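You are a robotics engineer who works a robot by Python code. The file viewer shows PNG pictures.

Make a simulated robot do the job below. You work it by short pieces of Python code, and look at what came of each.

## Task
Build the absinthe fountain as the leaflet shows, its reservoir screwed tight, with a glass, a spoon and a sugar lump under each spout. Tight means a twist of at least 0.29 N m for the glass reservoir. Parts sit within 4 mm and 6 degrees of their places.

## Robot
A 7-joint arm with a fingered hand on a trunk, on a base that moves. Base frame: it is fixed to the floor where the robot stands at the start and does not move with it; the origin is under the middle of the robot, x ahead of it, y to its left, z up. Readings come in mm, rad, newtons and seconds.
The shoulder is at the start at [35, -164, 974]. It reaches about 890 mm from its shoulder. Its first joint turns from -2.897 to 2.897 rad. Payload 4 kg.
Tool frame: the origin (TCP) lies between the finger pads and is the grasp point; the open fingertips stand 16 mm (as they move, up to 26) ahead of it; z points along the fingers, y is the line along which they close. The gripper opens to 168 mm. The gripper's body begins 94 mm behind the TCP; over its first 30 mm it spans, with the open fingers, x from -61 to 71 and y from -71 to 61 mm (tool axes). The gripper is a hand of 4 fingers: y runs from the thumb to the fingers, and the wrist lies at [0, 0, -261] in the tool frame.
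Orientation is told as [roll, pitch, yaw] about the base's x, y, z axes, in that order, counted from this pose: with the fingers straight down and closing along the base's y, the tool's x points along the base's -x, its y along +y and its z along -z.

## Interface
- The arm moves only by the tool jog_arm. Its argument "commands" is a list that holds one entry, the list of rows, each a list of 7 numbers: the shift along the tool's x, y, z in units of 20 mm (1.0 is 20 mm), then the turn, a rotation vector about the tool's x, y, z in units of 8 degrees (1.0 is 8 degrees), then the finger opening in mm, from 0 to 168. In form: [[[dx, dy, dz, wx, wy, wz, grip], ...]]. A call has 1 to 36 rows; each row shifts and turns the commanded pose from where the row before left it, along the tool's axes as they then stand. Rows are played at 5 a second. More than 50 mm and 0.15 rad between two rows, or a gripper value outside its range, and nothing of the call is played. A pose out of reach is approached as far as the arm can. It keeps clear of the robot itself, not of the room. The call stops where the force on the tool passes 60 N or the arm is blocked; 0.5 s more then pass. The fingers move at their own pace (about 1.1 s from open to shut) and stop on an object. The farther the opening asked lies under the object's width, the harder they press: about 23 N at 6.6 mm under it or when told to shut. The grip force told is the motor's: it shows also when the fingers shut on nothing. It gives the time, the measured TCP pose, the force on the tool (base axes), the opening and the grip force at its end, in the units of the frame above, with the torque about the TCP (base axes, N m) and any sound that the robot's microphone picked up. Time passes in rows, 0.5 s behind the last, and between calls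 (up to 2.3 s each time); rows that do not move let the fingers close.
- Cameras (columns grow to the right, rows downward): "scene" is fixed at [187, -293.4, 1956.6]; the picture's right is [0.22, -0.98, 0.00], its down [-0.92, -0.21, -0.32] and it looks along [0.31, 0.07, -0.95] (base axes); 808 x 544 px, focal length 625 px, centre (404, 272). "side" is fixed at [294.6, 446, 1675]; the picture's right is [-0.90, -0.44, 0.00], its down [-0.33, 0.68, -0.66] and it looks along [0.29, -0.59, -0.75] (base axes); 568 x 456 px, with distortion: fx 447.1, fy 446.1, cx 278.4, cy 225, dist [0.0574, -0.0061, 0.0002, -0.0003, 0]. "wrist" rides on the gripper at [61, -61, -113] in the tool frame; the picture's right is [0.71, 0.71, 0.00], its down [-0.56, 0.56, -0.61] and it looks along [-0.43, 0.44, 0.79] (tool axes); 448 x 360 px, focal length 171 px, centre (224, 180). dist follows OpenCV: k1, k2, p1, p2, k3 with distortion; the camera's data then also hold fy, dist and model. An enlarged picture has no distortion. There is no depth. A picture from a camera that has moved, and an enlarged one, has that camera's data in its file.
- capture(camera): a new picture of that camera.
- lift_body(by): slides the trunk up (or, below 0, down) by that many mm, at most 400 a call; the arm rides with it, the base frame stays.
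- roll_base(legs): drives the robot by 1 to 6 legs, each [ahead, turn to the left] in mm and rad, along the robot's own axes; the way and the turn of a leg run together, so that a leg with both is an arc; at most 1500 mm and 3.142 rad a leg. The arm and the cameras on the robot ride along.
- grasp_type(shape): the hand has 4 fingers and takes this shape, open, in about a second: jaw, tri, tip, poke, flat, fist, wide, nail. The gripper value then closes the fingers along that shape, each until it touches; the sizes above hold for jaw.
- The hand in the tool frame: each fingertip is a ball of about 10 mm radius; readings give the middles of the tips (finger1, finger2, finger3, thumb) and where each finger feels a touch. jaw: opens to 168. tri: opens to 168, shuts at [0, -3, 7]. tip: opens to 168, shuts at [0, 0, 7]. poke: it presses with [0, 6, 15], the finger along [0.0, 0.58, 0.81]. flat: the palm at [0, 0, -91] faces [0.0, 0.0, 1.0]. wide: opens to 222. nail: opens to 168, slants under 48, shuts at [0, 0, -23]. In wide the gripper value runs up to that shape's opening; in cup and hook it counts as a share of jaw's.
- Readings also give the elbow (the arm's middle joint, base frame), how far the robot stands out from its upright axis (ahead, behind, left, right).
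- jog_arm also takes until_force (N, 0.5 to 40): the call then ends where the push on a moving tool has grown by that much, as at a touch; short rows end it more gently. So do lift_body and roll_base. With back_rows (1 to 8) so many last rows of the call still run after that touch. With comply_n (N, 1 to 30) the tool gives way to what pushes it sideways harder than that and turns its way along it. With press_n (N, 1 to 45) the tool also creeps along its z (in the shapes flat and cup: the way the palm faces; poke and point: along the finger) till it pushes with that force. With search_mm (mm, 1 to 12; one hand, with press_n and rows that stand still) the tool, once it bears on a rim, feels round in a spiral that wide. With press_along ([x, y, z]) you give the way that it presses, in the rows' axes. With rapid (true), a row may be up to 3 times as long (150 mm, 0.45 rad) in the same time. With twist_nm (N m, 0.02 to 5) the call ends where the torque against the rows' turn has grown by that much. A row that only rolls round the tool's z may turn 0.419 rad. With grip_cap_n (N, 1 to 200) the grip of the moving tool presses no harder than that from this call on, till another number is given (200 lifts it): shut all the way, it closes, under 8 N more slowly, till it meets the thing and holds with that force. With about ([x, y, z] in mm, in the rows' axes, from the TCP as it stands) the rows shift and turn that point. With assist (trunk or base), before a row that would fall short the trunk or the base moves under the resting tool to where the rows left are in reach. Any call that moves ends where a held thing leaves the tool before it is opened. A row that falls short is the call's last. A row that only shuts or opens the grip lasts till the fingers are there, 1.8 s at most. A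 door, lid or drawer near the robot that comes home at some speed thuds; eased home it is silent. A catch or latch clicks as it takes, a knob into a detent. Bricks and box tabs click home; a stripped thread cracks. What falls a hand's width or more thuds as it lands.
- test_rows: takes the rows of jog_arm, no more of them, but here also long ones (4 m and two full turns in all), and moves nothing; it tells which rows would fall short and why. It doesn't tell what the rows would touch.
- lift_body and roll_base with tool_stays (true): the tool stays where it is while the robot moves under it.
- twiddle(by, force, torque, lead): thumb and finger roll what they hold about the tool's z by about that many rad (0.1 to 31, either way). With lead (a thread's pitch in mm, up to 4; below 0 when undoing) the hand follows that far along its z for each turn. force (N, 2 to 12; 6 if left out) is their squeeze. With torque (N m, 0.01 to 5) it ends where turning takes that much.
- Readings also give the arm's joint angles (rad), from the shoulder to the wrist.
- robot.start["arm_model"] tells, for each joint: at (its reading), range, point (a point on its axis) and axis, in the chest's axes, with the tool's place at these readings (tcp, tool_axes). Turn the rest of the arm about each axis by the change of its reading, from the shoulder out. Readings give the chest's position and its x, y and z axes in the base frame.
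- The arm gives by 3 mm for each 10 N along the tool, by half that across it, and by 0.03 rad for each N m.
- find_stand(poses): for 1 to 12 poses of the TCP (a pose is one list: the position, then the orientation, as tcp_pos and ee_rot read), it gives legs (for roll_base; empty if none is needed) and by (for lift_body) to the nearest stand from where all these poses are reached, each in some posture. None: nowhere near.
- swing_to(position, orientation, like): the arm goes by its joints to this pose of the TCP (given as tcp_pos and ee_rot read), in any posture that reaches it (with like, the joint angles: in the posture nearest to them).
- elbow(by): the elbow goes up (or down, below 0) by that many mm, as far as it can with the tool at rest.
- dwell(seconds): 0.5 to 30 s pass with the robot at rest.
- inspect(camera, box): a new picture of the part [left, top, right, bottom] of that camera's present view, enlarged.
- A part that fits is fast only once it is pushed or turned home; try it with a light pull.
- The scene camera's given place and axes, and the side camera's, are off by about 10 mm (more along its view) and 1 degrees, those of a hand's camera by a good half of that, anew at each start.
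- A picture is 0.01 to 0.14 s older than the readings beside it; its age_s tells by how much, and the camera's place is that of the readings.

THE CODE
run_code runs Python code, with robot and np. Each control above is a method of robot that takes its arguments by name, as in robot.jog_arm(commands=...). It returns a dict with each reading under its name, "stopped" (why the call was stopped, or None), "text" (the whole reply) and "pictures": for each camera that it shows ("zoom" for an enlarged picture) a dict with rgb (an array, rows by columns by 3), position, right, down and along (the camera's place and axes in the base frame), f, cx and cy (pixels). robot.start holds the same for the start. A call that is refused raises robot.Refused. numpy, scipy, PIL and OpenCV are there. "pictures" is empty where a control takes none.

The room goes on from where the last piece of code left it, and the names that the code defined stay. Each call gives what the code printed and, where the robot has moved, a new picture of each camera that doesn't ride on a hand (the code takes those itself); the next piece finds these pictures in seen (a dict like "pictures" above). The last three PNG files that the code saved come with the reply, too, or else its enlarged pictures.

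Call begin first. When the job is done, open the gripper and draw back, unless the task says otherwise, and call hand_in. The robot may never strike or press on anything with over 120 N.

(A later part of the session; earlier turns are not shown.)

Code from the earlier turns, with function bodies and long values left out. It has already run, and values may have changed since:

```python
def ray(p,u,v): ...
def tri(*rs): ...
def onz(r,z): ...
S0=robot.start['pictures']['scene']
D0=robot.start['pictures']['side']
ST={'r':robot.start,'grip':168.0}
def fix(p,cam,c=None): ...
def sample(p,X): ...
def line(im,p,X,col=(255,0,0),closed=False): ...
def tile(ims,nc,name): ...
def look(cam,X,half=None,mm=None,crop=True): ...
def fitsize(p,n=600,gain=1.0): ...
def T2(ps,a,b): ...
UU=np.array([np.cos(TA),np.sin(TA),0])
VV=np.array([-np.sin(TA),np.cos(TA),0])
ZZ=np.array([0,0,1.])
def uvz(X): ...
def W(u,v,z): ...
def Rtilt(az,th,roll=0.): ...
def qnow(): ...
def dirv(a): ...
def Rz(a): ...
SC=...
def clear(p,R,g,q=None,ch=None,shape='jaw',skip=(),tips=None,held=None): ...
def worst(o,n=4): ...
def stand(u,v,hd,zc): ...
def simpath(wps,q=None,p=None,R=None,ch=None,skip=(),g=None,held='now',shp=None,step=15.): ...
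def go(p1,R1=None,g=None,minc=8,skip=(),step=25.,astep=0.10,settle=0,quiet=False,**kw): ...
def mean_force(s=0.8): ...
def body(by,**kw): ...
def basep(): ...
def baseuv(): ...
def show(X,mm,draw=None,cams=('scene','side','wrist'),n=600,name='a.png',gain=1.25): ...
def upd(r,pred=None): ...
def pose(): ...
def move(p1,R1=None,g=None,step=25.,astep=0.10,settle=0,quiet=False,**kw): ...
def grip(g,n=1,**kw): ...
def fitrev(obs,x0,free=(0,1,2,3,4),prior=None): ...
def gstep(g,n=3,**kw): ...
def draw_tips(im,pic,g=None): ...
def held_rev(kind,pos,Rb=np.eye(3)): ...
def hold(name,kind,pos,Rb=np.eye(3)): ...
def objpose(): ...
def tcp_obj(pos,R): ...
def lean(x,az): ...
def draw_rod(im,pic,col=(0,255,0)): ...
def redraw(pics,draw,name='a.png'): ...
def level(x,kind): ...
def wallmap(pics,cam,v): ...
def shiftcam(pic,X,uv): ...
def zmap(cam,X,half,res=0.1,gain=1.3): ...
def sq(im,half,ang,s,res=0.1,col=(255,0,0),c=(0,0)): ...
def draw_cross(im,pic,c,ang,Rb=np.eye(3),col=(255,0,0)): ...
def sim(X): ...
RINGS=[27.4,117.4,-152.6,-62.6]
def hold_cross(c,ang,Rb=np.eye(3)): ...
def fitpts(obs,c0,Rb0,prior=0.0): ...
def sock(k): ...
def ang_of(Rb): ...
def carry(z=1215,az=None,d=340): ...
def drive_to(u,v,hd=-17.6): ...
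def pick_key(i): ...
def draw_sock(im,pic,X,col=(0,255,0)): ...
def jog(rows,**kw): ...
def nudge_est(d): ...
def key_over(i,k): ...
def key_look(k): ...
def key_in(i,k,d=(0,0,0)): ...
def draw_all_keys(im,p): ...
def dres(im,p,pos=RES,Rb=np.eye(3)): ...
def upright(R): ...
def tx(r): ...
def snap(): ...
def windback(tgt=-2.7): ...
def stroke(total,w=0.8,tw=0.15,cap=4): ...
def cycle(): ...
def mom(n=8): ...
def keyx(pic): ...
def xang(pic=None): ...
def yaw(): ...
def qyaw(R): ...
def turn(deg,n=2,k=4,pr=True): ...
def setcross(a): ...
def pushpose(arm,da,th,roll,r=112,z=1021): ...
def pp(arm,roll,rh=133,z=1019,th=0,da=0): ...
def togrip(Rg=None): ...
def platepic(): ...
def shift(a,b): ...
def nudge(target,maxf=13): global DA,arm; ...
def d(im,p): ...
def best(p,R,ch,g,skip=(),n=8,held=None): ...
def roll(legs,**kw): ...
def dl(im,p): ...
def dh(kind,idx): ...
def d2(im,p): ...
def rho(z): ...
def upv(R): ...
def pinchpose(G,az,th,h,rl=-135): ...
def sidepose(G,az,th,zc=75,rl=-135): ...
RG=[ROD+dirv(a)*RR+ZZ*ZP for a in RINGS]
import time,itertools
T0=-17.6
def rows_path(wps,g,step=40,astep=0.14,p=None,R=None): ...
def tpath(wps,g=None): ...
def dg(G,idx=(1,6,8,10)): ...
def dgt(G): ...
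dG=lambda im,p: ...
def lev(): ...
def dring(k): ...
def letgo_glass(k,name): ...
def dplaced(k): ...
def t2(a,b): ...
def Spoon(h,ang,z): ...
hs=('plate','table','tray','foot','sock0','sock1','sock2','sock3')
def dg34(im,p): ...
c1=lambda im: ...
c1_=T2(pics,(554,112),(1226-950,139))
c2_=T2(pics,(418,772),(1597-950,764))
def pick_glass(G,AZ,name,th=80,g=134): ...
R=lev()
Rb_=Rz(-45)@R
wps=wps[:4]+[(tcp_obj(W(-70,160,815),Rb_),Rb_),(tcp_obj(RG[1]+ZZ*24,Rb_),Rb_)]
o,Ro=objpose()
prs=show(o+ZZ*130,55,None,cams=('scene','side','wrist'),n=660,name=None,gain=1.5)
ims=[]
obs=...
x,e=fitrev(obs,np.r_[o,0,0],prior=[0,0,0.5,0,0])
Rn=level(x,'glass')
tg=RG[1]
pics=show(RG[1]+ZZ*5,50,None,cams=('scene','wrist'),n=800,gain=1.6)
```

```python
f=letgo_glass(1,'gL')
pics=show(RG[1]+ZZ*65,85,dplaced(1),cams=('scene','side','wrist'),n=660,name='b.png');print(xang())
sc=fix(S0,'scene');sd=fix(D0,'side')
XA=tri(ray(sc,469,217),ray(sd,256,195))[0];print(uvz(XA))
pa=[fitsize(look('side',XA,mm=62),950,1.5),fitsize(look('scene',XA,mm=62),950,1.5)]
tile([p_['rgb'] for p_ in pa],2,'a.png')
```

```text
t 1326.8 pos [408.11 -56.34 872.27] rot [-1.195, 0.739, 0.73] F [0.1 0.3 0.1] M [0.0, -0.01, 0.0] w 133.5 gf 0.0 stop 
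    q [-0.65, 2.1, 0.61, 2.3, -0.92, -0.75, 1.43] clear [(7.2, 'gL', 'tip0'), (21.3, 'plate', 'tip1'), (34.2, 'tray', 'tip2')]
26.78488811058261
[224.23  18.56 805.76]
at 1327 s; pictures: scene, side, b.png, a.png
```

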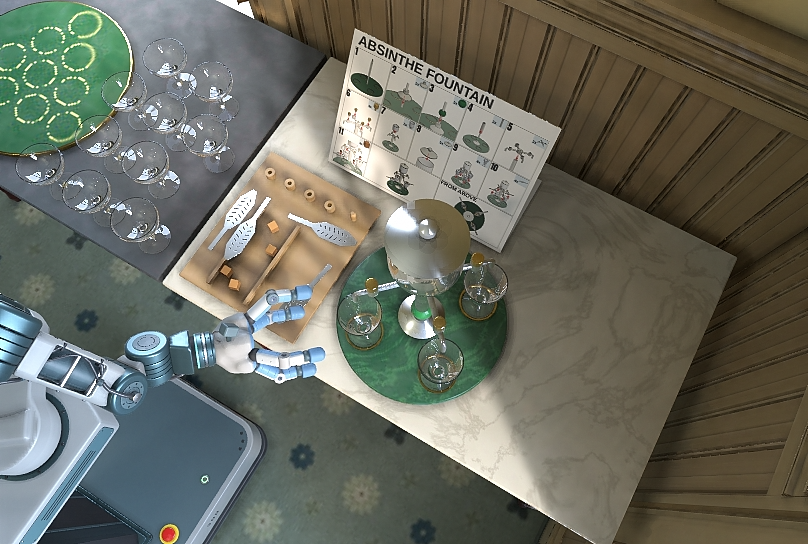

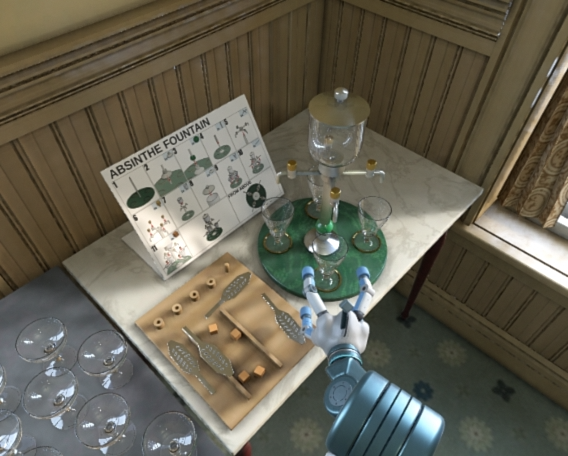

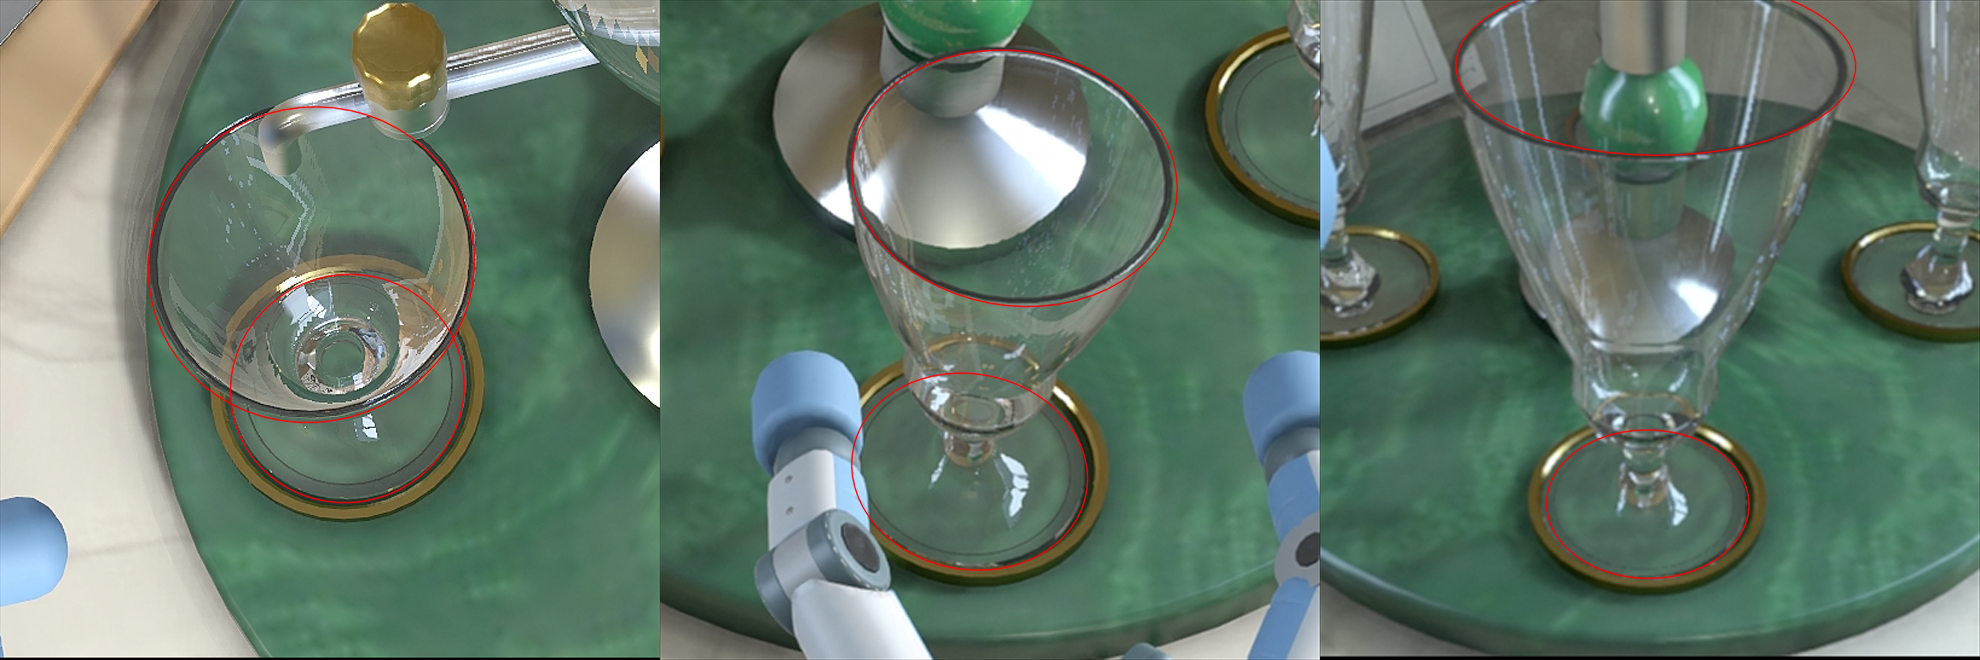

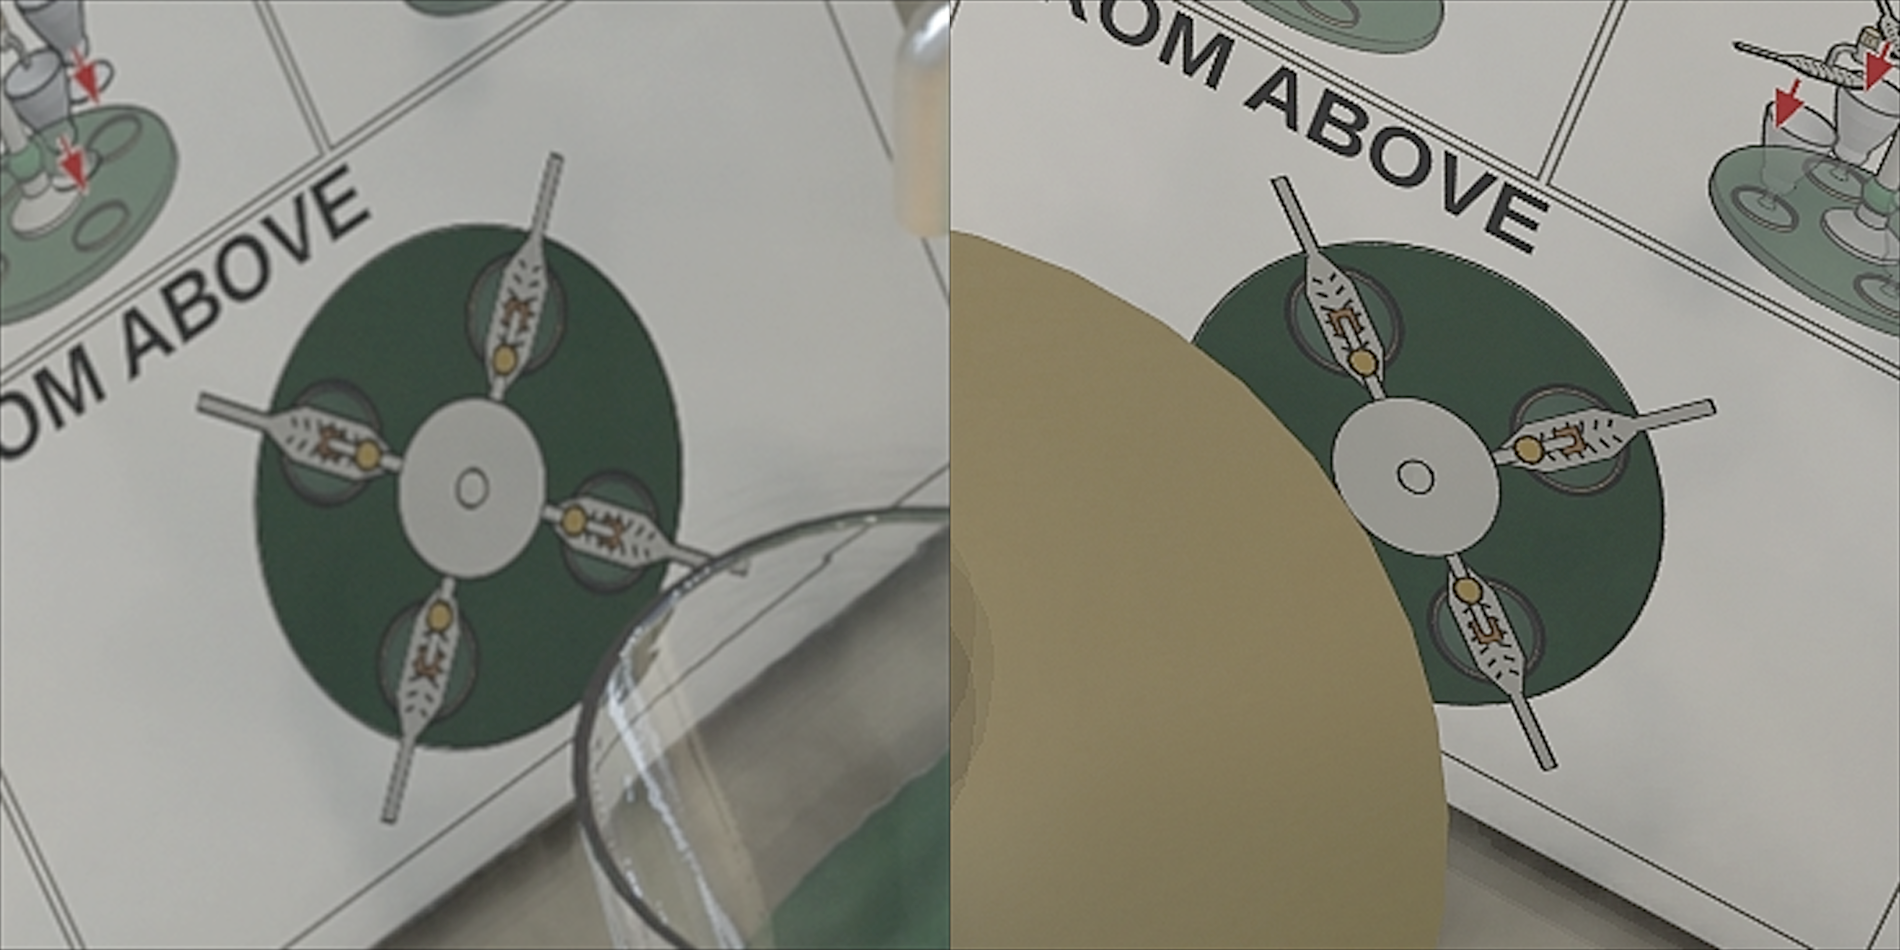

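```python
pr_=[((472,488),(1416,477)),((557,155),(1714,406)),((199,402),(1280,178)),((505,360),(1528,450)),((368,455),(1363,362)),((573,521),(1468,590))]
P3=np.array([tri(ray(pa[0],*a),ray(pa[1],b[0]-950,b[1]))[0] for a,b in pr_])
nrm=np.cross(c1_[0]-c2_[0],VV);nrm/=np.linalg.norm(nrm);e2=np.cross(nrm,VV);e2*=np.sign(e2[2]);e1=-VV
C0=P3[0];print((P3-C0)@nrm)
def rect(pic,res=0.1,half=50):
    n=int(2*half/res);g=(np.arange(n)-n/2)*res
    G=C0+g[None,:,None]*e1-g[:,None,None]*e2
    return sample(pic,G)[0].astype(np.uint8)
pb=[look('side',XA,mm=62,crop=False),look('scene',XA,mm=62,crop=False)]
ims=[np.clip(255*(rect(p_,0.1,48)/255.)**(1/1.5),0,255).astype(np.uint8) for p_ in pb]
tile(ims,2,'a.png')
```

```text
[ 0.    0.13 -0.52  0.26 -0.02 -0.12]
at 1327 s; pictures: a.png
```

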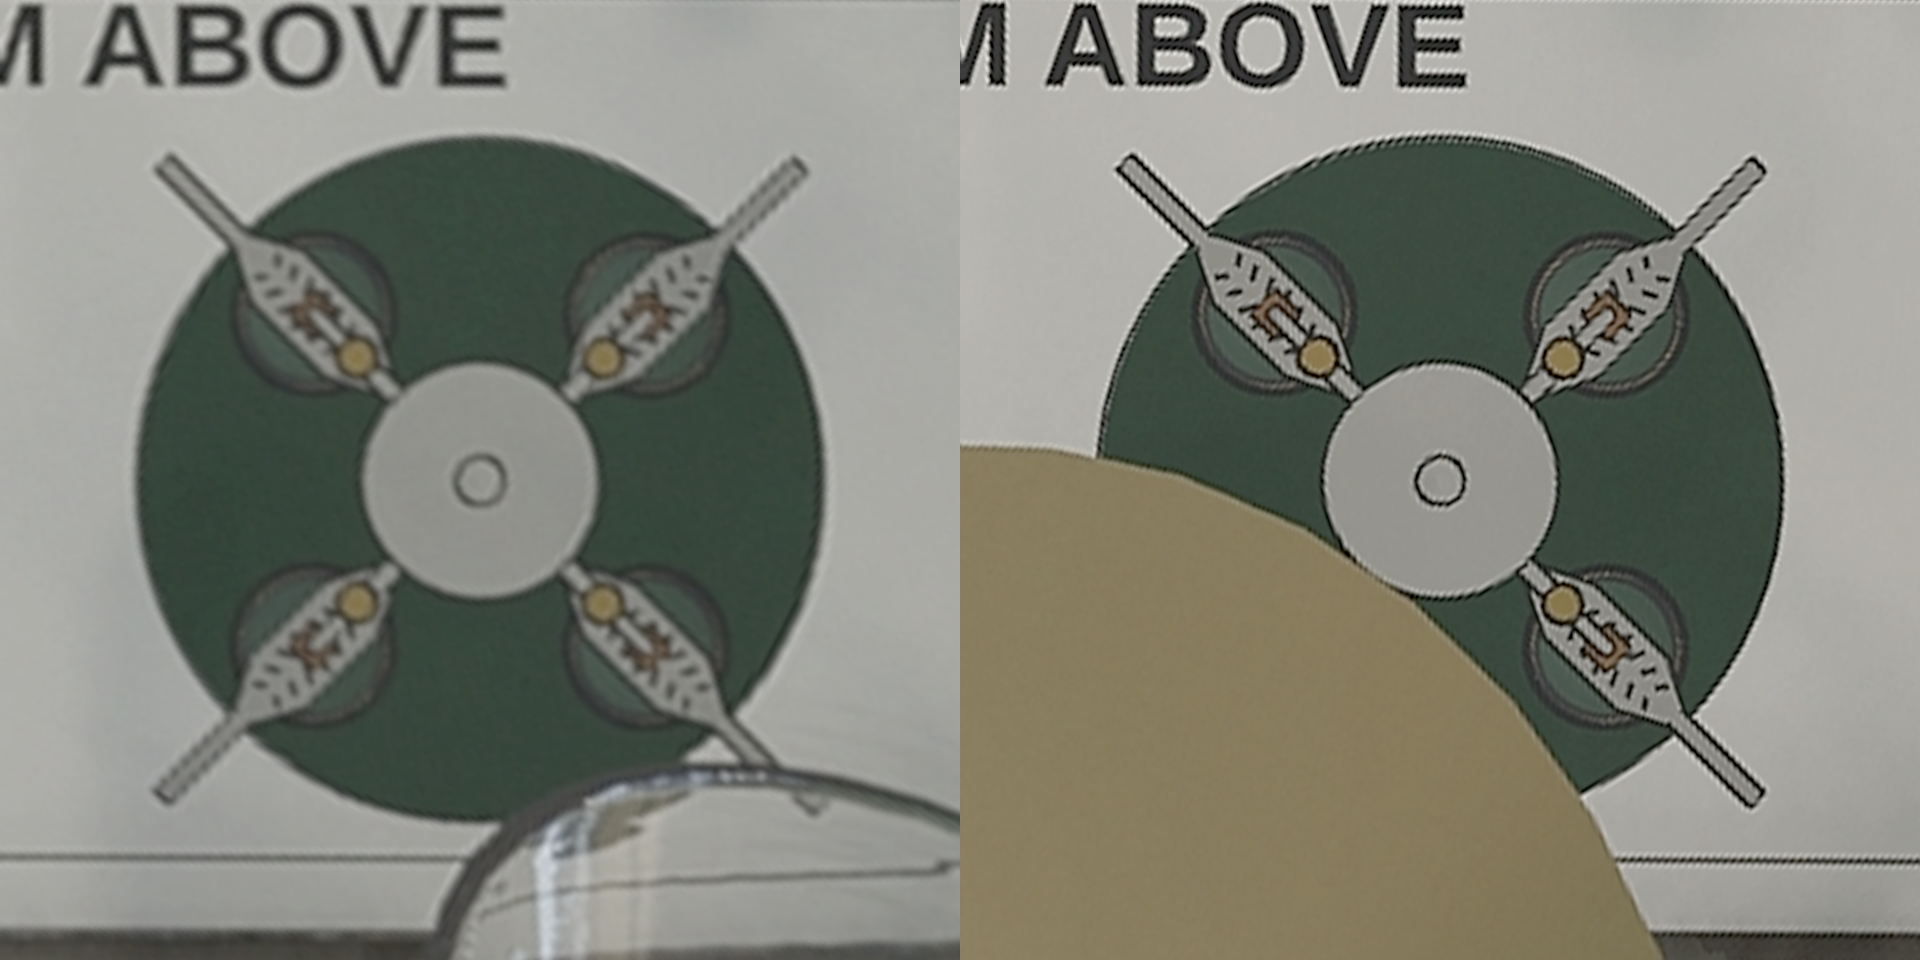

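```python
HE=105.3;GC=24.
def vpose(c,ang,k,th=0):
    """upright hand, tips' middle at c; ang: direction handle->tip; k: 0 camera behind the handle, 1/3 at the sides"""
    R=Rtilt(ang,th,45+90*k);return np.array(c,float)-6.8*R[:,2],R
def placec(i,gc=GC): return RG[i]+dirv(RINGS[i])*(HE-gc)+ZZ*131
for i in range(4):
    for k in (0,1,3):
        p_,R_=vpose(placec(i),RINGS[i]+180,k);print(i,k,worst(clear(p_,R_,40),3))
tk={'D':(W(39,401.4,783),T0+180.5),'Cg':(W(-200,445,771),T0),'Cd':(W(13,445,781),T0),'Bg':(W(-200,250,771),T0),'Ad':(W(63,243,781),T0-84),
    'F':(placec(0),RINGS[0]+180),'L':(placec(1),RINGS[1]+180),'N':(placec(2),RINGS[2]+180),'R':(placec(3),RINGS[3]+180)}
hs2=hs+('spA','spB','spC','spD','rail1','rail2','cu0','cu1','cu2','cu3','peg')
for u,v in itertools.product((-460,-540),(380,280,180,-60,-160)):
    ch=stand(u,v,T0,1105);line_=[]
    for k,(c,ang) in tk.items():
        p_,R_=vpose(c,ang,0);b=best(p_,R_,ch,30,skip=hs2,n=6)
        line_.append('%s:%s'%(k,'--' if b is None else '%d/%.2f/%.1f'%(b[0],b[1],b[2][6])))
    print(u,v,' '.join(line_))
```

```text
0 0 [(11.9, 'gF', 'tip1'), (30.4, 'cross', 'palm'), (55.4, 'key0', 'palm')]
0 1 [(11.9, 'gF', 'tip0'), (30.4, 'cross', 'palm'), (55.4, 'key0', 'palm')]
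0 3 [(11.9, 'gF', 'tip2'), (30.4, 'cross', 'palm'), (55.4, 'key0', 'palm')]
1 0 [(11.9, 'gL', 'tip1'), (30.4, 'cross', 'palm'), (55.4, 'key1', 'palm')]
1 1 [(11.9, 'gL', 'tip0'), (30.4, 'cross', 'palm'), (55.4, 'key1', 'palm')]
1 3 [(11.9, 'gL', 'tip2'), (30.4, 'cross', 'palm'), (55.4, 'key1', 'palm')]
2 0 [(11.9, 'gN', 'tip1'), (30.4, 'cross', 'palm'), (55.4, 'key2', 'palm')]
2 1 [(11.9, 'gN', 'tip1'), (30.4, 'cross', 'palm'), (55.4, 'key2', 'palm')]
2 3 [(11.9, 'gN', 'tip3'), (30.4, 'cross', 'palm'), (55.4, 'key2', 'palm')]
3 0 [(11.9, 'gR', 'tip1'), (30.4, 'cross', 'palm'), (55.4, 'key3', 'palm')]
3 1 [(11.9, 'gR', 'tip0'), (30.4, 'cross', 'palm'), (55.4, 'key3', 'palm')]
3 3 [(11.9, 'gR', 'tip2'), (30.4, 'cross', 'palm'), (55.4, 'key3', 'palm')]
-460 380 D:60/0.68/2.8 Cg:22/0.15/-1.2 Cd:27/0.72/-0.2 Bg:109/0.07/-0.6 Ad:76/0.44/0.1 F:13/0.97/1.0 L:13/0.54/-0.3 N:13/0.89/-2.9 R:--
-460 280 D:60/0.83/2.2 Cg:22/0.24/-0.7 Cd:27/0.74/-0.0 Bg:109/0.06/-1.6 Ad:76/0.73/0.2 F:13/0.91/1.5 L:13/0.40/0.1 N:13/0.85/-2.9 R:-28/0.23/-3.0
-460 180 D:60/0.88/2.5 Cg:22/0.49/0.6 Cd:27/0.47/0.1 Bg:109/0.10/-1.1 Ad:61/0.58/1.2 F:13/0.74/1.2 L:13/0.11/0.4 N:13/0.71/-2.0 R:11/0.23/-3.0
-460 -60 D:60/0.93/-2.9 Cg:22/1.05/0.7 Cd:27/0.74/0.3 Bg:69/0.52/0.7 Ad:76/1.00/1.0 F:13/0.99/1.8 L:13/0.46/1.1 N:13/0.20/-2.4 R:13/0.70/3.0
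-460 -160 D:44/0.33/-3.0 Cg:22/0.62/0.7 Cd:-- Bg:75/0.71/0.7 Ad:68/0.92/1.2 F:2/0.84/1.9 L:13/0.42/1.3 N:13/0.29/-2.1 R:13/0.95/2.9
-540 380 D:60/0.69/2.7 Cg:22/0.34/-1.1 Cd:27/0.58/-0.3 Bg:109/0.39/-1.8 Ad:76/0.78/0.5 F:13/0.61/1.0 L:13/0.53/-1.0 N:13/0.23/-2.4 R:--
-540 280 D:60/1.02/2.9 Cg:22/0.47/0.3 Cd:27/0.78/-0.7 Bg:109/0.29/-1.5 Ad:76/0.80/0.4 F:13/0.93/1.4 L:13/0.49/-0.9 N:13/0.72/-2.6 R:--
-540 180 D:60/0.83/2.9 Cg:22/0.61/-0.5 Cd:27/0.56/0.0 Bg:109/0.21/-0.0 Ad:76/0.83/1.1 F:13/0.91/1.4 L:13/0.34/0.4 N:13/0.41/-2.1 R:-3/0.23/-3.0
-540 -60 D:60/0.61/3.0 Cg:22/0.88/0.6 Cd:27/0.42/0.1 Bg:109/0.66/0.5 Ad:76/1.06/1.1 F:13/0.82/1.8 L:13/0.65/0.1 N:13/0.42/-2.3 R:13/0.94/2.9
-540 -160 D:-- Cg:22/0.40/0.5 Cd:-- Bg:109/0.79/0.5 Ad:47/0.90/1.3 F:9/0.23/1.3 L:13/0.48/0.4 N:13/0.41/-1.0 R:13/0.93/-3.0
at 1327 s; pictures: none, as the robot has not moved
```

```python
p,R=pose()
grip(40,2)
roll([(-130,0)])
body(118)
p,R=pose();print(uvz(p),qnow().round(2))
b,h=basep()
R1_=Rtilt(T0-25,45,-135);R2_=Rtilt(T0-15,5,-135+0)
wps=[(W(-330,260,1060),R1_),(W(-380,380,1120),R2_)]
q,e,mn=simpath(wps);print(q.round(2),e,worst(mn,3),tpath(wps))
for w,Rw in wps: go(w,Rw,40,minc=20,astep=0.13)
roll([(0,-107.6-basep()[1])]);roll([(baseuv()[1]-20,0)]) if False else None
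print(uvz(pose()[0]),ST['r']['stands out'])
```

```text
base [-746.8  499.9  -17.4] stop None
t 1332.4 pos [285.55 -17.99 987.97] rot [-1.188, 0.732, 0.734] F [-0.3  0.   0. ] M [0.0, 0.04, 0.01] w 38.0 gf 0.0 stop 
[-281.6   155.02  987.97] [-0.65  2.09  0.6   2.3  -0.91 -0.74  1.45]
[-0.68  1.75 -0.2   1.86 -0.39  1.41  1.95] 0.00040262920747972746 [(177.4, 'gL', 'tip2'), (188.2, 'cross', 'tip3'), (212.4, 'key1', 'tip3')] ('every row is in reach', 4)
t 1334.1 pos [ 270.33   96.96 1060.3 ] rot [-0.615, 0.524, 1.441] F [ 0.5 -0.5 -0.2] M [-0.02, 0.02, 0.0] w 38.0 gf 0.0 stop 
    q [-0.58, 2.17, -0.08, 2.28, -0.79, 0.42, 1.73] clear [(177.2, 'gL', 'tip2'), (187.8, 'cross', 'tip3'), (211.9, 'key1', 'tip3')]
t 1336.0 pos [ 259.42  225.74 1120.8 ] rot [-0.06, 0.061, 1.785] F [ 0.6  0.3 -0.3] M [-0.01, 0.01, -0.01] w 38.0 gf 0.0 stop 
    q [-0.66, 1.73, -0.22, 1.88, -0.39, 1.41, 1.94] clear [(285.4, 'cross', 'tip0'), (289.3, 'coupes', 'tip3'), (294.5, 'gL', 'tip0')]
base [-748.   496.5 -107.6] stop None
[-861.76  132.4  1120.17] [464.0, 257.0, 267.0, 267.0]
at 1340 s; pictures: scene, side
```

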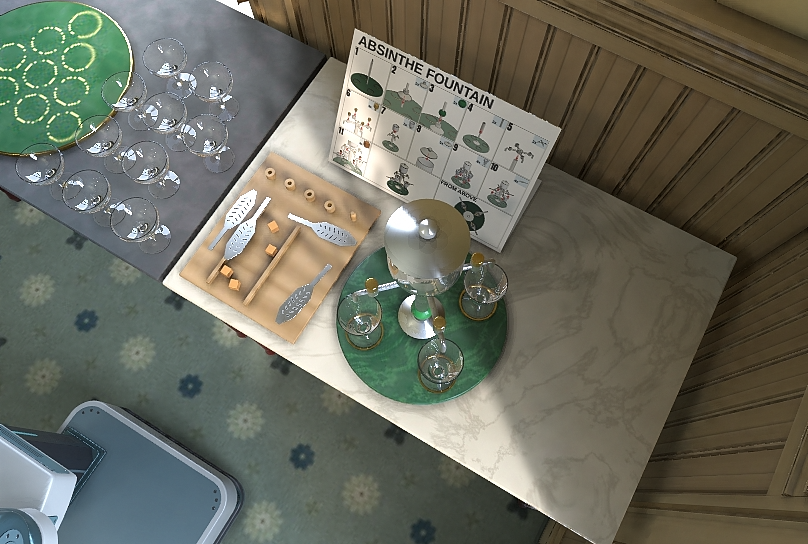

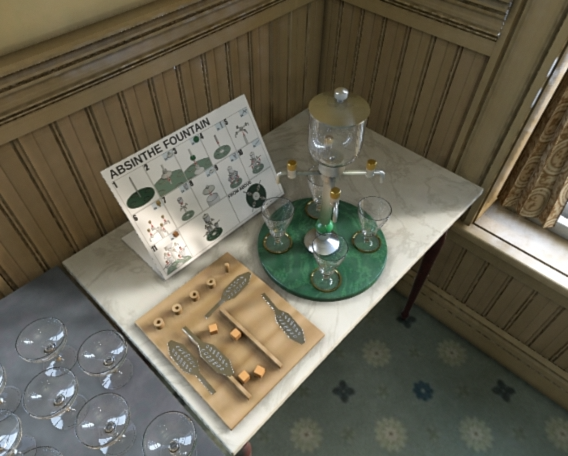

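```python
roll([(baseuv()[1]-40,0)]);roll([(0,T0-basep()[1])])
p,R=pose()
go(W(-400,270,1100),Rz(20)@upright(R),40,minc=20,astep=0.13)
print(qnow().round(2),ST['r']['stands out'])
ch=stand(-490,baseuv()[1],T0,1105);p,R=pose()
print(worst(clear(p+UU*(-490-baseuv()[0]),R,40,qnow(),ch),3))
roll([(-490-baseuv()[0],0)])
pD=show(W(-15,401,783),100,None,cams=('scene','side'),n=950,gain=1.1)
```

```text
base [-741.    41.5 -107.3] stop None
base [-746.2   39.4  -18.7] stop None
t 1350.8 pos [ 207.32  127.1  1099.98] rot [-0.002, 0.002, 2.115] F [ 0.9  1.2 -0.3] M [-0.01, -0.02, -0.01] w 38.0 gf 0.0 stop 
    q [-1.36, 1.07, -0.26, 1.99, 0.0, 1.42, 2.56] clear [(229.3, 'lid', 'cam'), (231.6, 'res', 'cam'), (274.3, 'key2', 'knuckle3')]
[-1.36  1.07 -0.26  1.99  0.    1.42  2.56] [454.0, 255.0, 301.0, 267.0]
[(173.3, 'cross', 'tip0'), (175.6, 'key1', 'knuckle0'), (178.6, 'res', 'knuckle0')]
base [-488.5   34.5  -18.8] stop None
at 1353 s; pictures: scene, side, a.png
```

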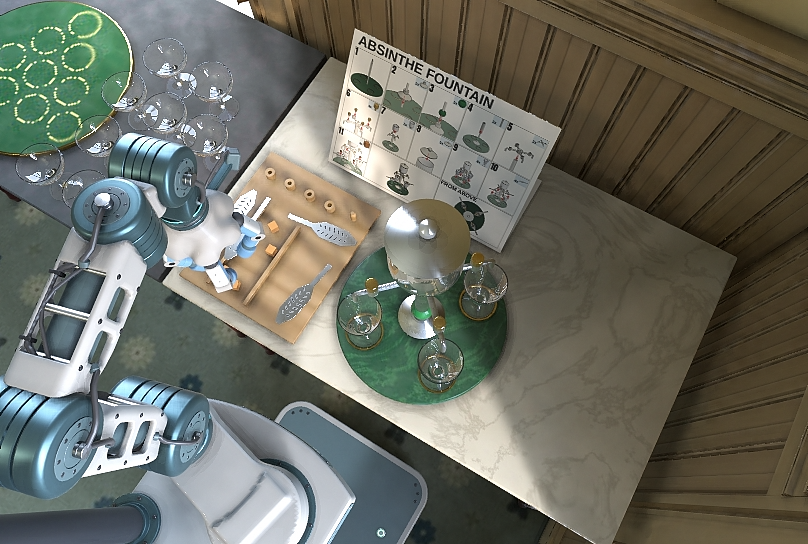

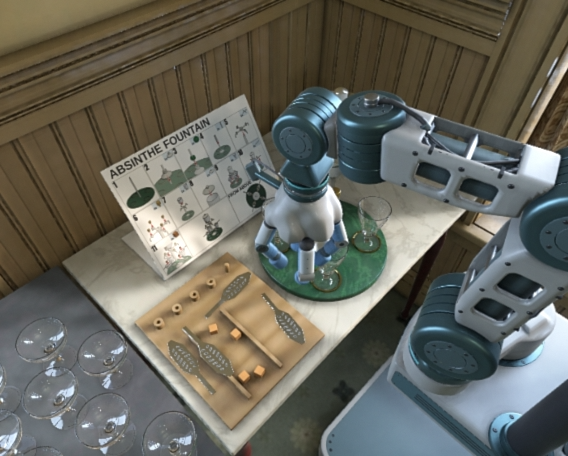

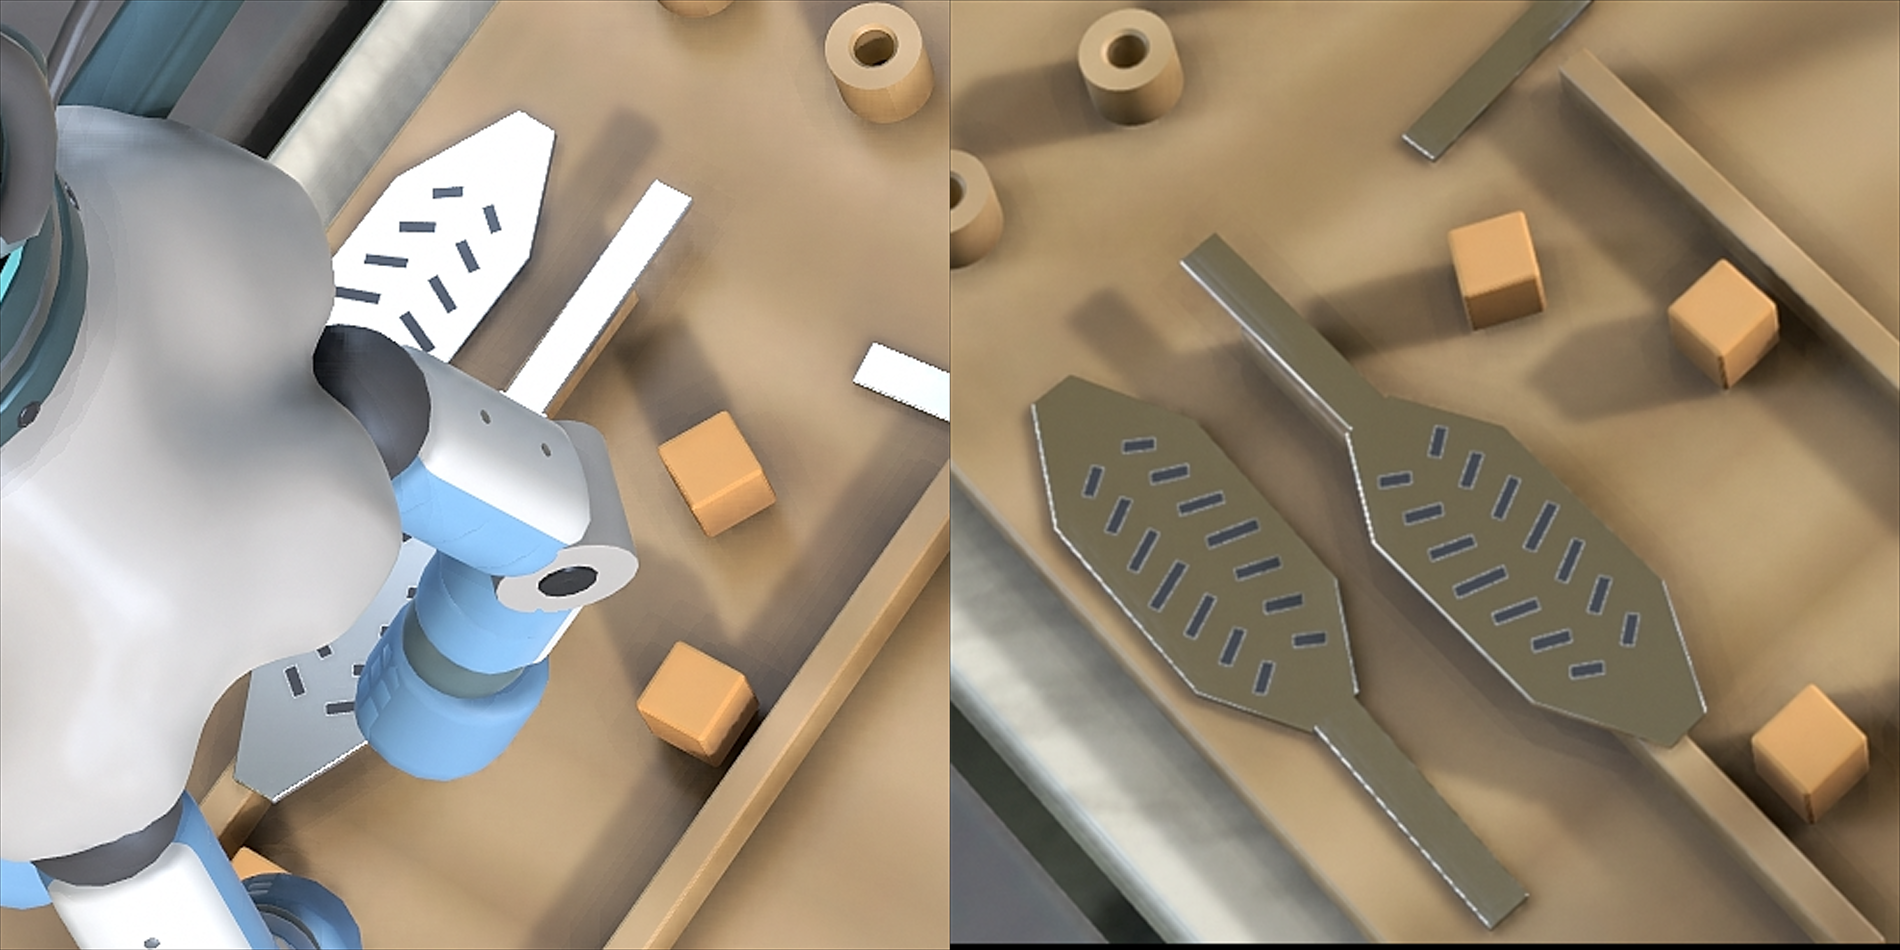

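```python
for a,b in [((657,180),(231,263)),((692,199),(264,233)),((235,776),(722,747)),((273,801),(756,712)),((520,110),(83,406)),((555,131),(121,375)),((875,342),(452,138)),((853,380),(484,160))]:
    X,e=T2(pD,a,b);print(uvz(X),e)
def outl(pic,pts,z):
    P=np.array([onz(ray(pic,*uv),z) for uv in pts]);h=(P[0]+P[1])/2;t=(P[-1]+P[-2])/2;d_=(t-h)/np.linalg.norm(t-h);n_=np.cross(ZZ,d_)
    print(np.c_[(P-h)@d_,(P-h)@n_].round(1).tolist());return h,np.degrees(np.arctan2(d_[1],d_[0]))
hD,aD=outl(pD[1],[(231,263),(264,233),(401,430),(428,398),(397,432),(436,397),(422,540),(554,426),(583,702),(714,580),(722,747),(756,712)],784)
hC,aC=outl(pD[1],[(541,927),(578,896),(368,730),(404,694),(247,694),(387,580),(106,528),(247,421),(83,406),(121,375)],772)
print(uvz(hD),aD-T0,uvz(hC),aC-T0)
```

```text
[ 60.83 406.8  783.28] 0.17
[ 60.79 397.46 784.14] 0.02
[-95.91 404.78 783.86] 0.41
[-95.94 394.98 783.79] 0.1
[ 63.09 447.52 771.42] 0.26
[ 62.5  437.58 772.41] 0.23
[ 56.32 350.32 771.02] 0.14
[ 46.4  349.11 771.89] 0.07
[[0.2, -4.8], [-0.2, 4.8], [57.0, -4.7], [55.5, 4.0], [56.7, -5.6], [56.6, 5.3], [79.0, -17.7], [79.8, 18.1], [129.4, -17.8], [129.7, 18.1], [156.9, -4.8], [156.6, 4.8]]
[[0.2, 4.6], [-0.2, -4.6], [56.4, 4.7], [57.3, -5.2], [79.8, 18.0], [79.4, -17.8], [129.9, 17.7], [128.9, -18.2], [156.3, 5.0], [156.6, -5.0]]
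[ 60.55 402.17 784.  ] 180.83616365397359 [-93.86 447.23 772.  ] -1.7329607706424177
at 1353 s; pictures: none, as the robot has not moved
```

```python
HE=106.
SPO=np.array([(0,4.75),(56.5,4.75),(56.6,5.3),(79.5,18),(129.5,18),(156.6,4.9)]);SPO=np.vstack([SPO,SPO[::-1]*[1,-1],SPO[:1]])
def draw_spoon(im,pic,h,Rb,col=(255,0,0)): line(im,pic,np.array(h)+np.c_[SPO,np.full(len(SPO),0.9)]@Rb.T,col)
def hold_spoon(name,h,Rb):
    p,R=pose();SC.pop(name,None)
    P=np.array([(x_,s*np.interp(x_,SPO[:6,0],SPO[:6,1]),0) for x_ in np.arange(0,157,6.) for s in(-1,0,1)]+[(156.6,0,0)])
    ST['held']=(((np.array(h)+P@Rb.T)-p)@R,np.ones(len(P)));ST['obj']=(R.T@(np.array(h)-p),R.T@Rb)
def dsp(h,Rb): return lambda im,p:(draw_spoon(im,p,h,Rb),draw_tips(im,p))
def dheld(im,p): draw_spoon(im,p,*objpose())
hD=np.r_[hD[:2],783.]
GC=22
pg,Rg=vpose(hD+dirv(aD)*GC,aD,0)
p,R=pose()
wps=[(pg+ZZ*170,Rg),(pg+ZZ*25,Rg),(pg,Rg)]
q,e,mn=simpath(wps,g=40);print(q.round(2),e,worst(mn,6),tpath(wps))
go(pg+ZZ*170,Rg,40,minc=15,astep=0.13);go(pg+ZZ*22,Rg,40,minc=6)
pics=show(hD+dirv(aD)*55,90,dsp(hD,Rz(aD)),cams=('scene','side','wrist'),n=660)
```

```text
[-1.2   0.69  0.93  1.45 -0.    0.76  2.83] 0.0008993271807373466 [(-1.7, 'cu0', 'tip1'), (1.0, 'spC', 'tip2'), (2.3, 'tray', 'tip0'), (4.8, 'spD', 'tip0'), (5.1, 'rail1', 'tip2'), (12.3, 'table', 'tip0')] ('every row is in reach', 6)
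t 1355.5 pos [664.1  121.1  959.89] rot [0.003, 0.003, 2.063] F [ 0.9  0.1 -0.2] M [0.02, -0.03, 0.03] w 38.0 gf 0.0 stop 
    q [-1.17, 0.65, 0.59, 1.39, 0.01, 1.16, 2.83] clear [(106.9, 'coupes', 'tip3'), (117.6, 'cp0', 'tip3'), (153.7, 'cu0', 'tip1')]
t 1357.2 pos [665.53 120.42 812.26] rot [-0.004, -0.003, 2.062] F [ 1.  -0.3  0.3] M [0.0, 0.0, 0.0] w 38.0 gf 0.0 stop 
    q [-1.21, 0.71, 0.89, 1.44, -0.01, 0.8, 2.83] clear [(12.4, 'cu0', 'tip1'), (15.3, 'spD', 'tip0'), (17.1, 'rail1', 'tip2')]
at 1357 s; pictures: scene, side, a.png
```

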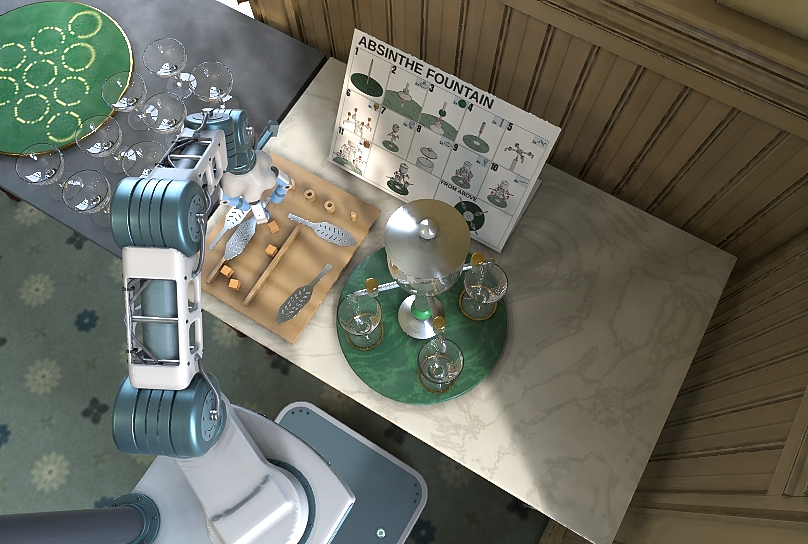

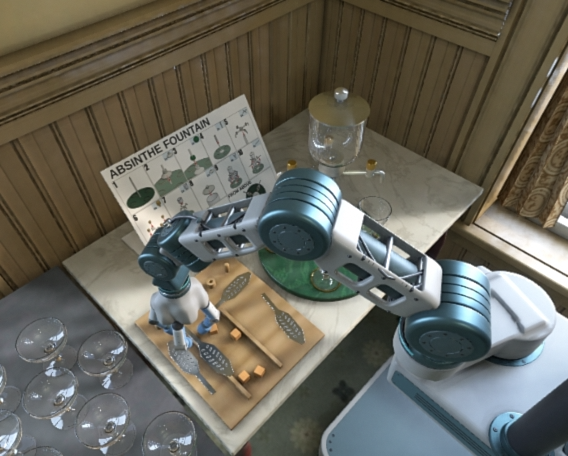

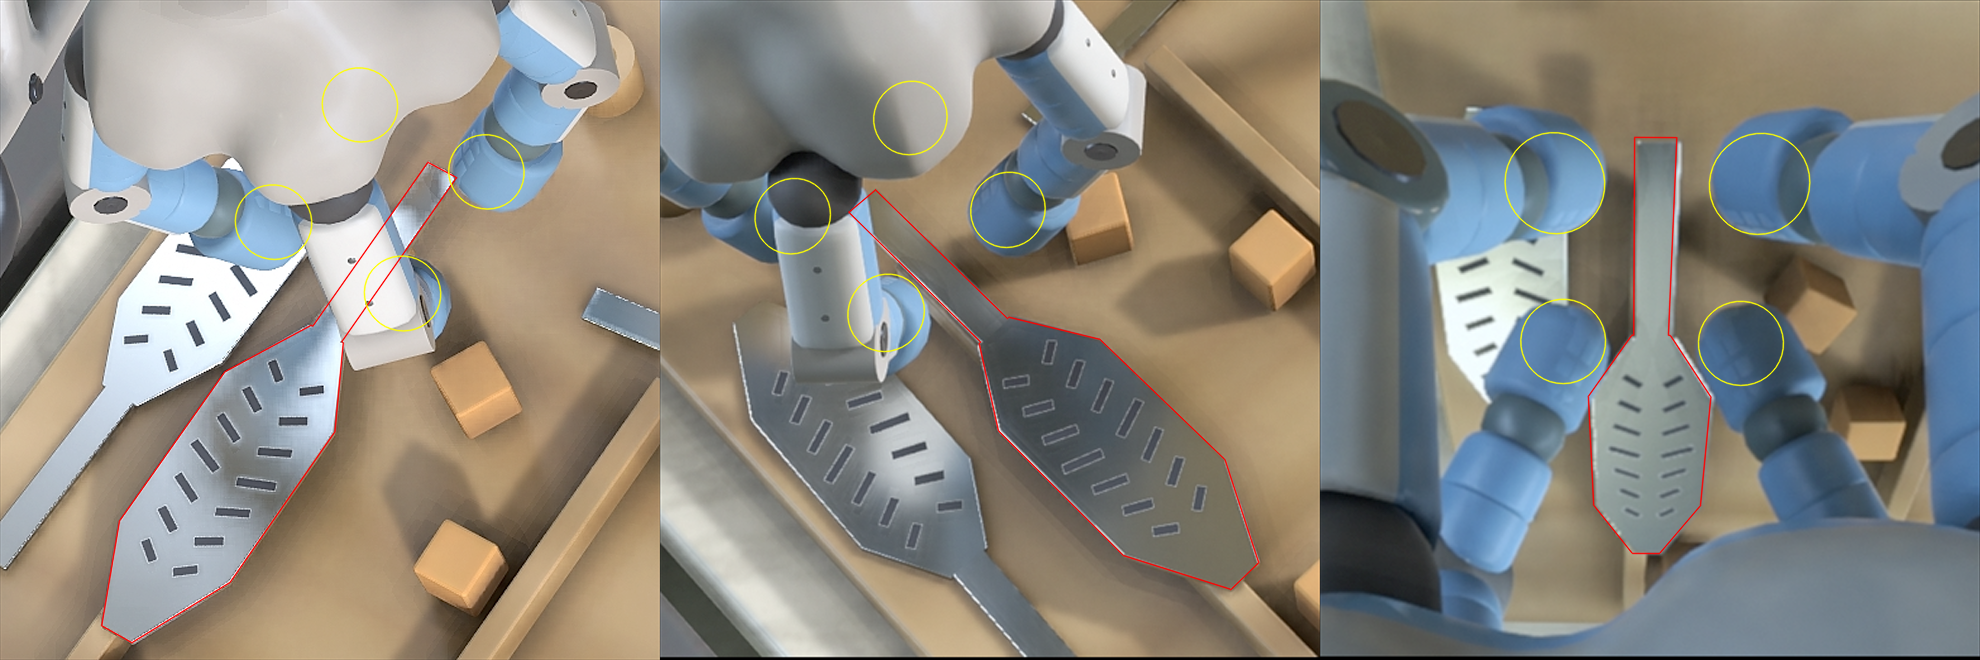

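```python
pg=pg+dirv(aD+90)*0*0.0
p,R=pose();side_=R@np.array([0.707,0.707,0])
hD=hD+side_*0.5;pg=pg+side_*0.5
grip(28,3)
r=go(pg,Rg,28,minc=0.5,step=4,until_force=3,skip=('spD','rail1'))
r=gstep(0,4,grip_cap_n=7);r=gstep(0,3);print(mean_force())
pics=show(hD+dirv(aD)*55,90,dsp(hD,Rz(aD)),cams=('scene','side','wrist'),n=660)
```

```text
t 1360.0 pos [665.81 120.34 789.75] rot [-0.004, -0.003, 2.062] F [0.4 0.1 1.1] M [0.02, -0.03, 0.01] w 27.8 gf 0.0 stop 
    q [-1.2, 0.7, 0.94, 1.44, -0.01, 0.76, 2.83] clear [(1.6, 'cu0', 'tip1'), (2.3, 'tray', 'tip0'), (3.2, 'spC', 'tip2')]
0 w 18.7 gf 4.7 F [-0.3, 1.2, 0.9] tips [[17.9, 0.3, 5.9], [-0.8, 16.9, 6.2], [-16.9, -0.3, 6.4], [-0.3, -17.1, 6.2]] touch [[13.2, -5.0, 5.8], [-5.0, 12.1, 5.7], [-11.8, 4.4, 5.2], [5.1, -12.0, 6.1]]
0 w 18.7 gf 5.4 F [-1.1, 1.5, -0.3] tips [[17.9, 0.3, 5.9], [-0.8, 16.9, 6.2], [-16.9, -0.3, 6.4], [-0.3, -17.1, 6.2]] touch [[12.8, -5.3, 5.4], [-5.3, 13.0, 6.4], [-12.9, 4.9, 5.7], [4.8, -12.4, 5.6]]
(array([-0.2,  1.6, -0.5]), array([ 0.03,  0.  , -0.03]))
at 1363 s; pictures: scene, side, a.png
```

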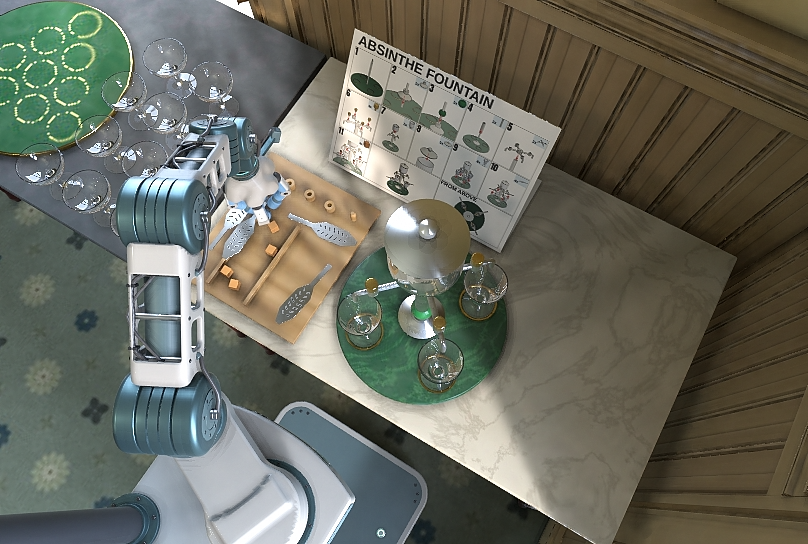

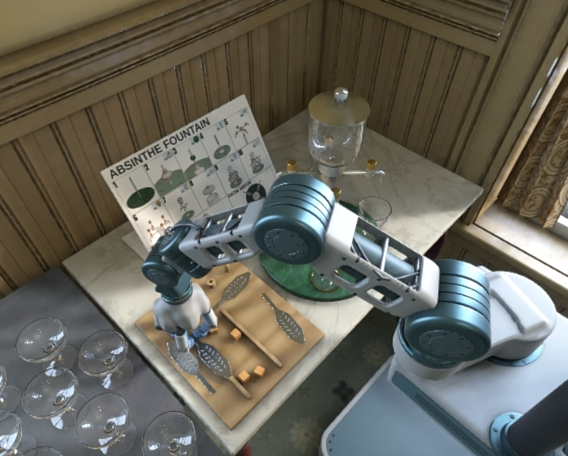

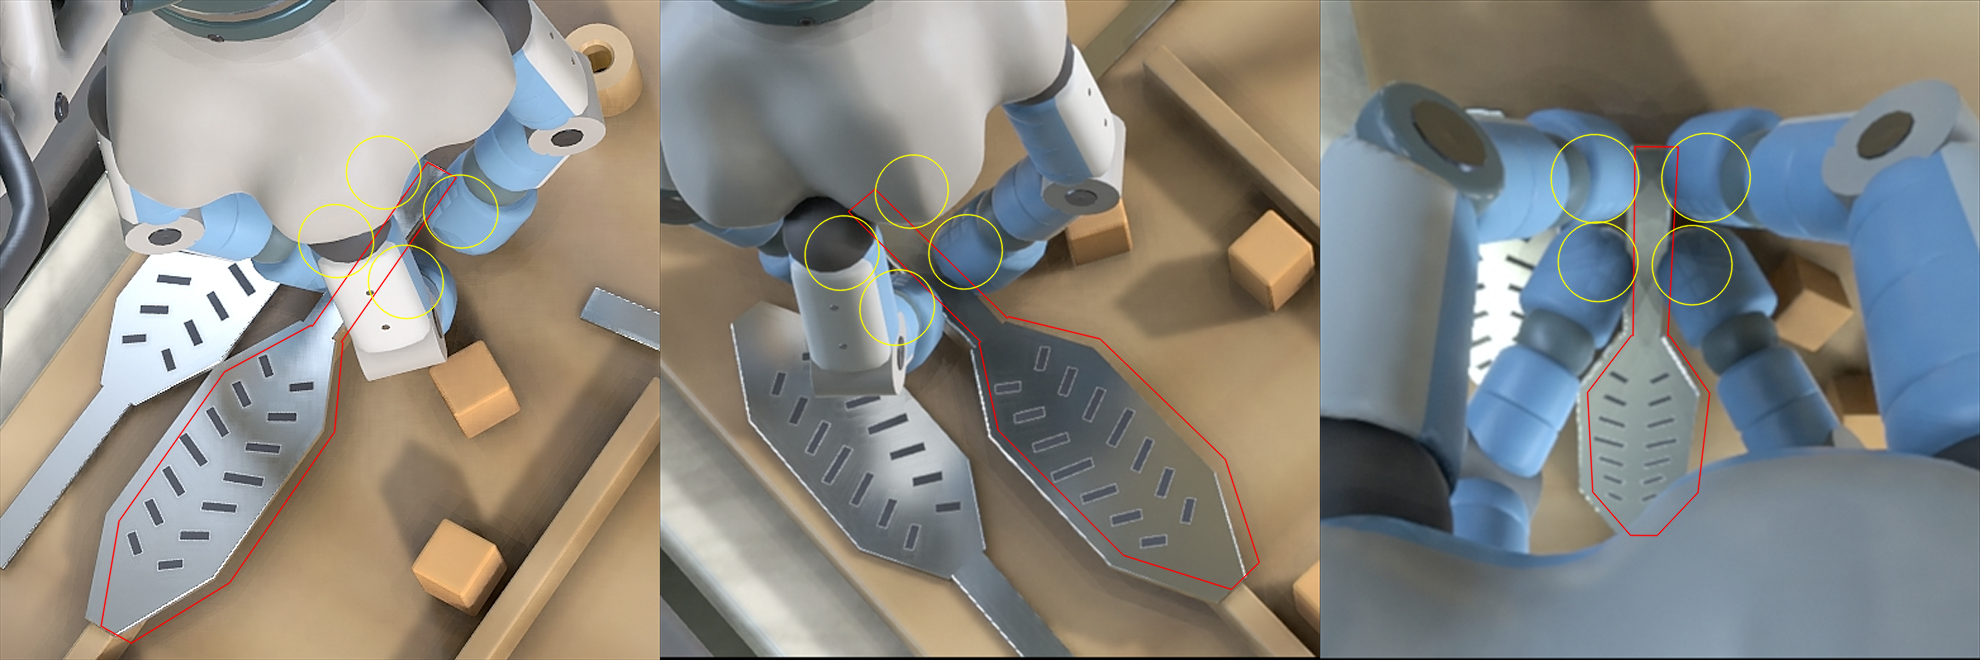

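```python
hold_spoon('spD',hD+side_*0.3,Rz(aD-1.7))
p,R=pose()
r=move(p+ZZ*12,R,0,step=3);print(r['touch'],r['fingertips'])
o,Ro=objpose();Xs=o+Ro[:,0]*95
A=show(Xs,80,None,cams=('scene','side','wrist'),n=660,name=None)
r=upd(robot.dwell(seconds=6));print(r['touch'],r['fingertips'],r['grip_force'],r['force'])
B=show(Xs,80,None,cams=('scene','side','wrist'),n=660,name=None)
ims=[]
for p_ in A+B:
    im=p_['rgb'].copy();dheld(im,p_);ims.append(im)
tile(ims,3,'a.png')
```

```text
t 1364.3 pos [666.77 120.22 801.45] rot [-0.005, -0.004, 2.067] F [ 0.7  0.1 -0.5] M [-0.04, -0.04, 0.0] w 18.8 gf 4.9 stop 
[[13.0, -4.9, 6.3], [-4.7, 10.9, 6.3], [-12.2, 5.4, 5.7], [5.4, -11.7, 5.5]] [[17.9, 0.3, 5.9], [-0.1, 18.4, 6.3], [-16.9, -0.3, 6.4], [-0.3, -17.1, 6.2]]
[[13.8, -4.6, 6.2], [-5.5, 12.1, 5.5], [-11.7, 4.5, 6.2], [5.5, -11.7, 5.6]] [[17.9, 0.3, 5.9], [-0.1, 18.4, 6.3], [-16.9, -0.3, 6.4], [-0.3, -17.1, 6.2]] 4.9 [0.1, -0.7, -0.6]
at 1370 s; pictures: scene, side, a.png
```

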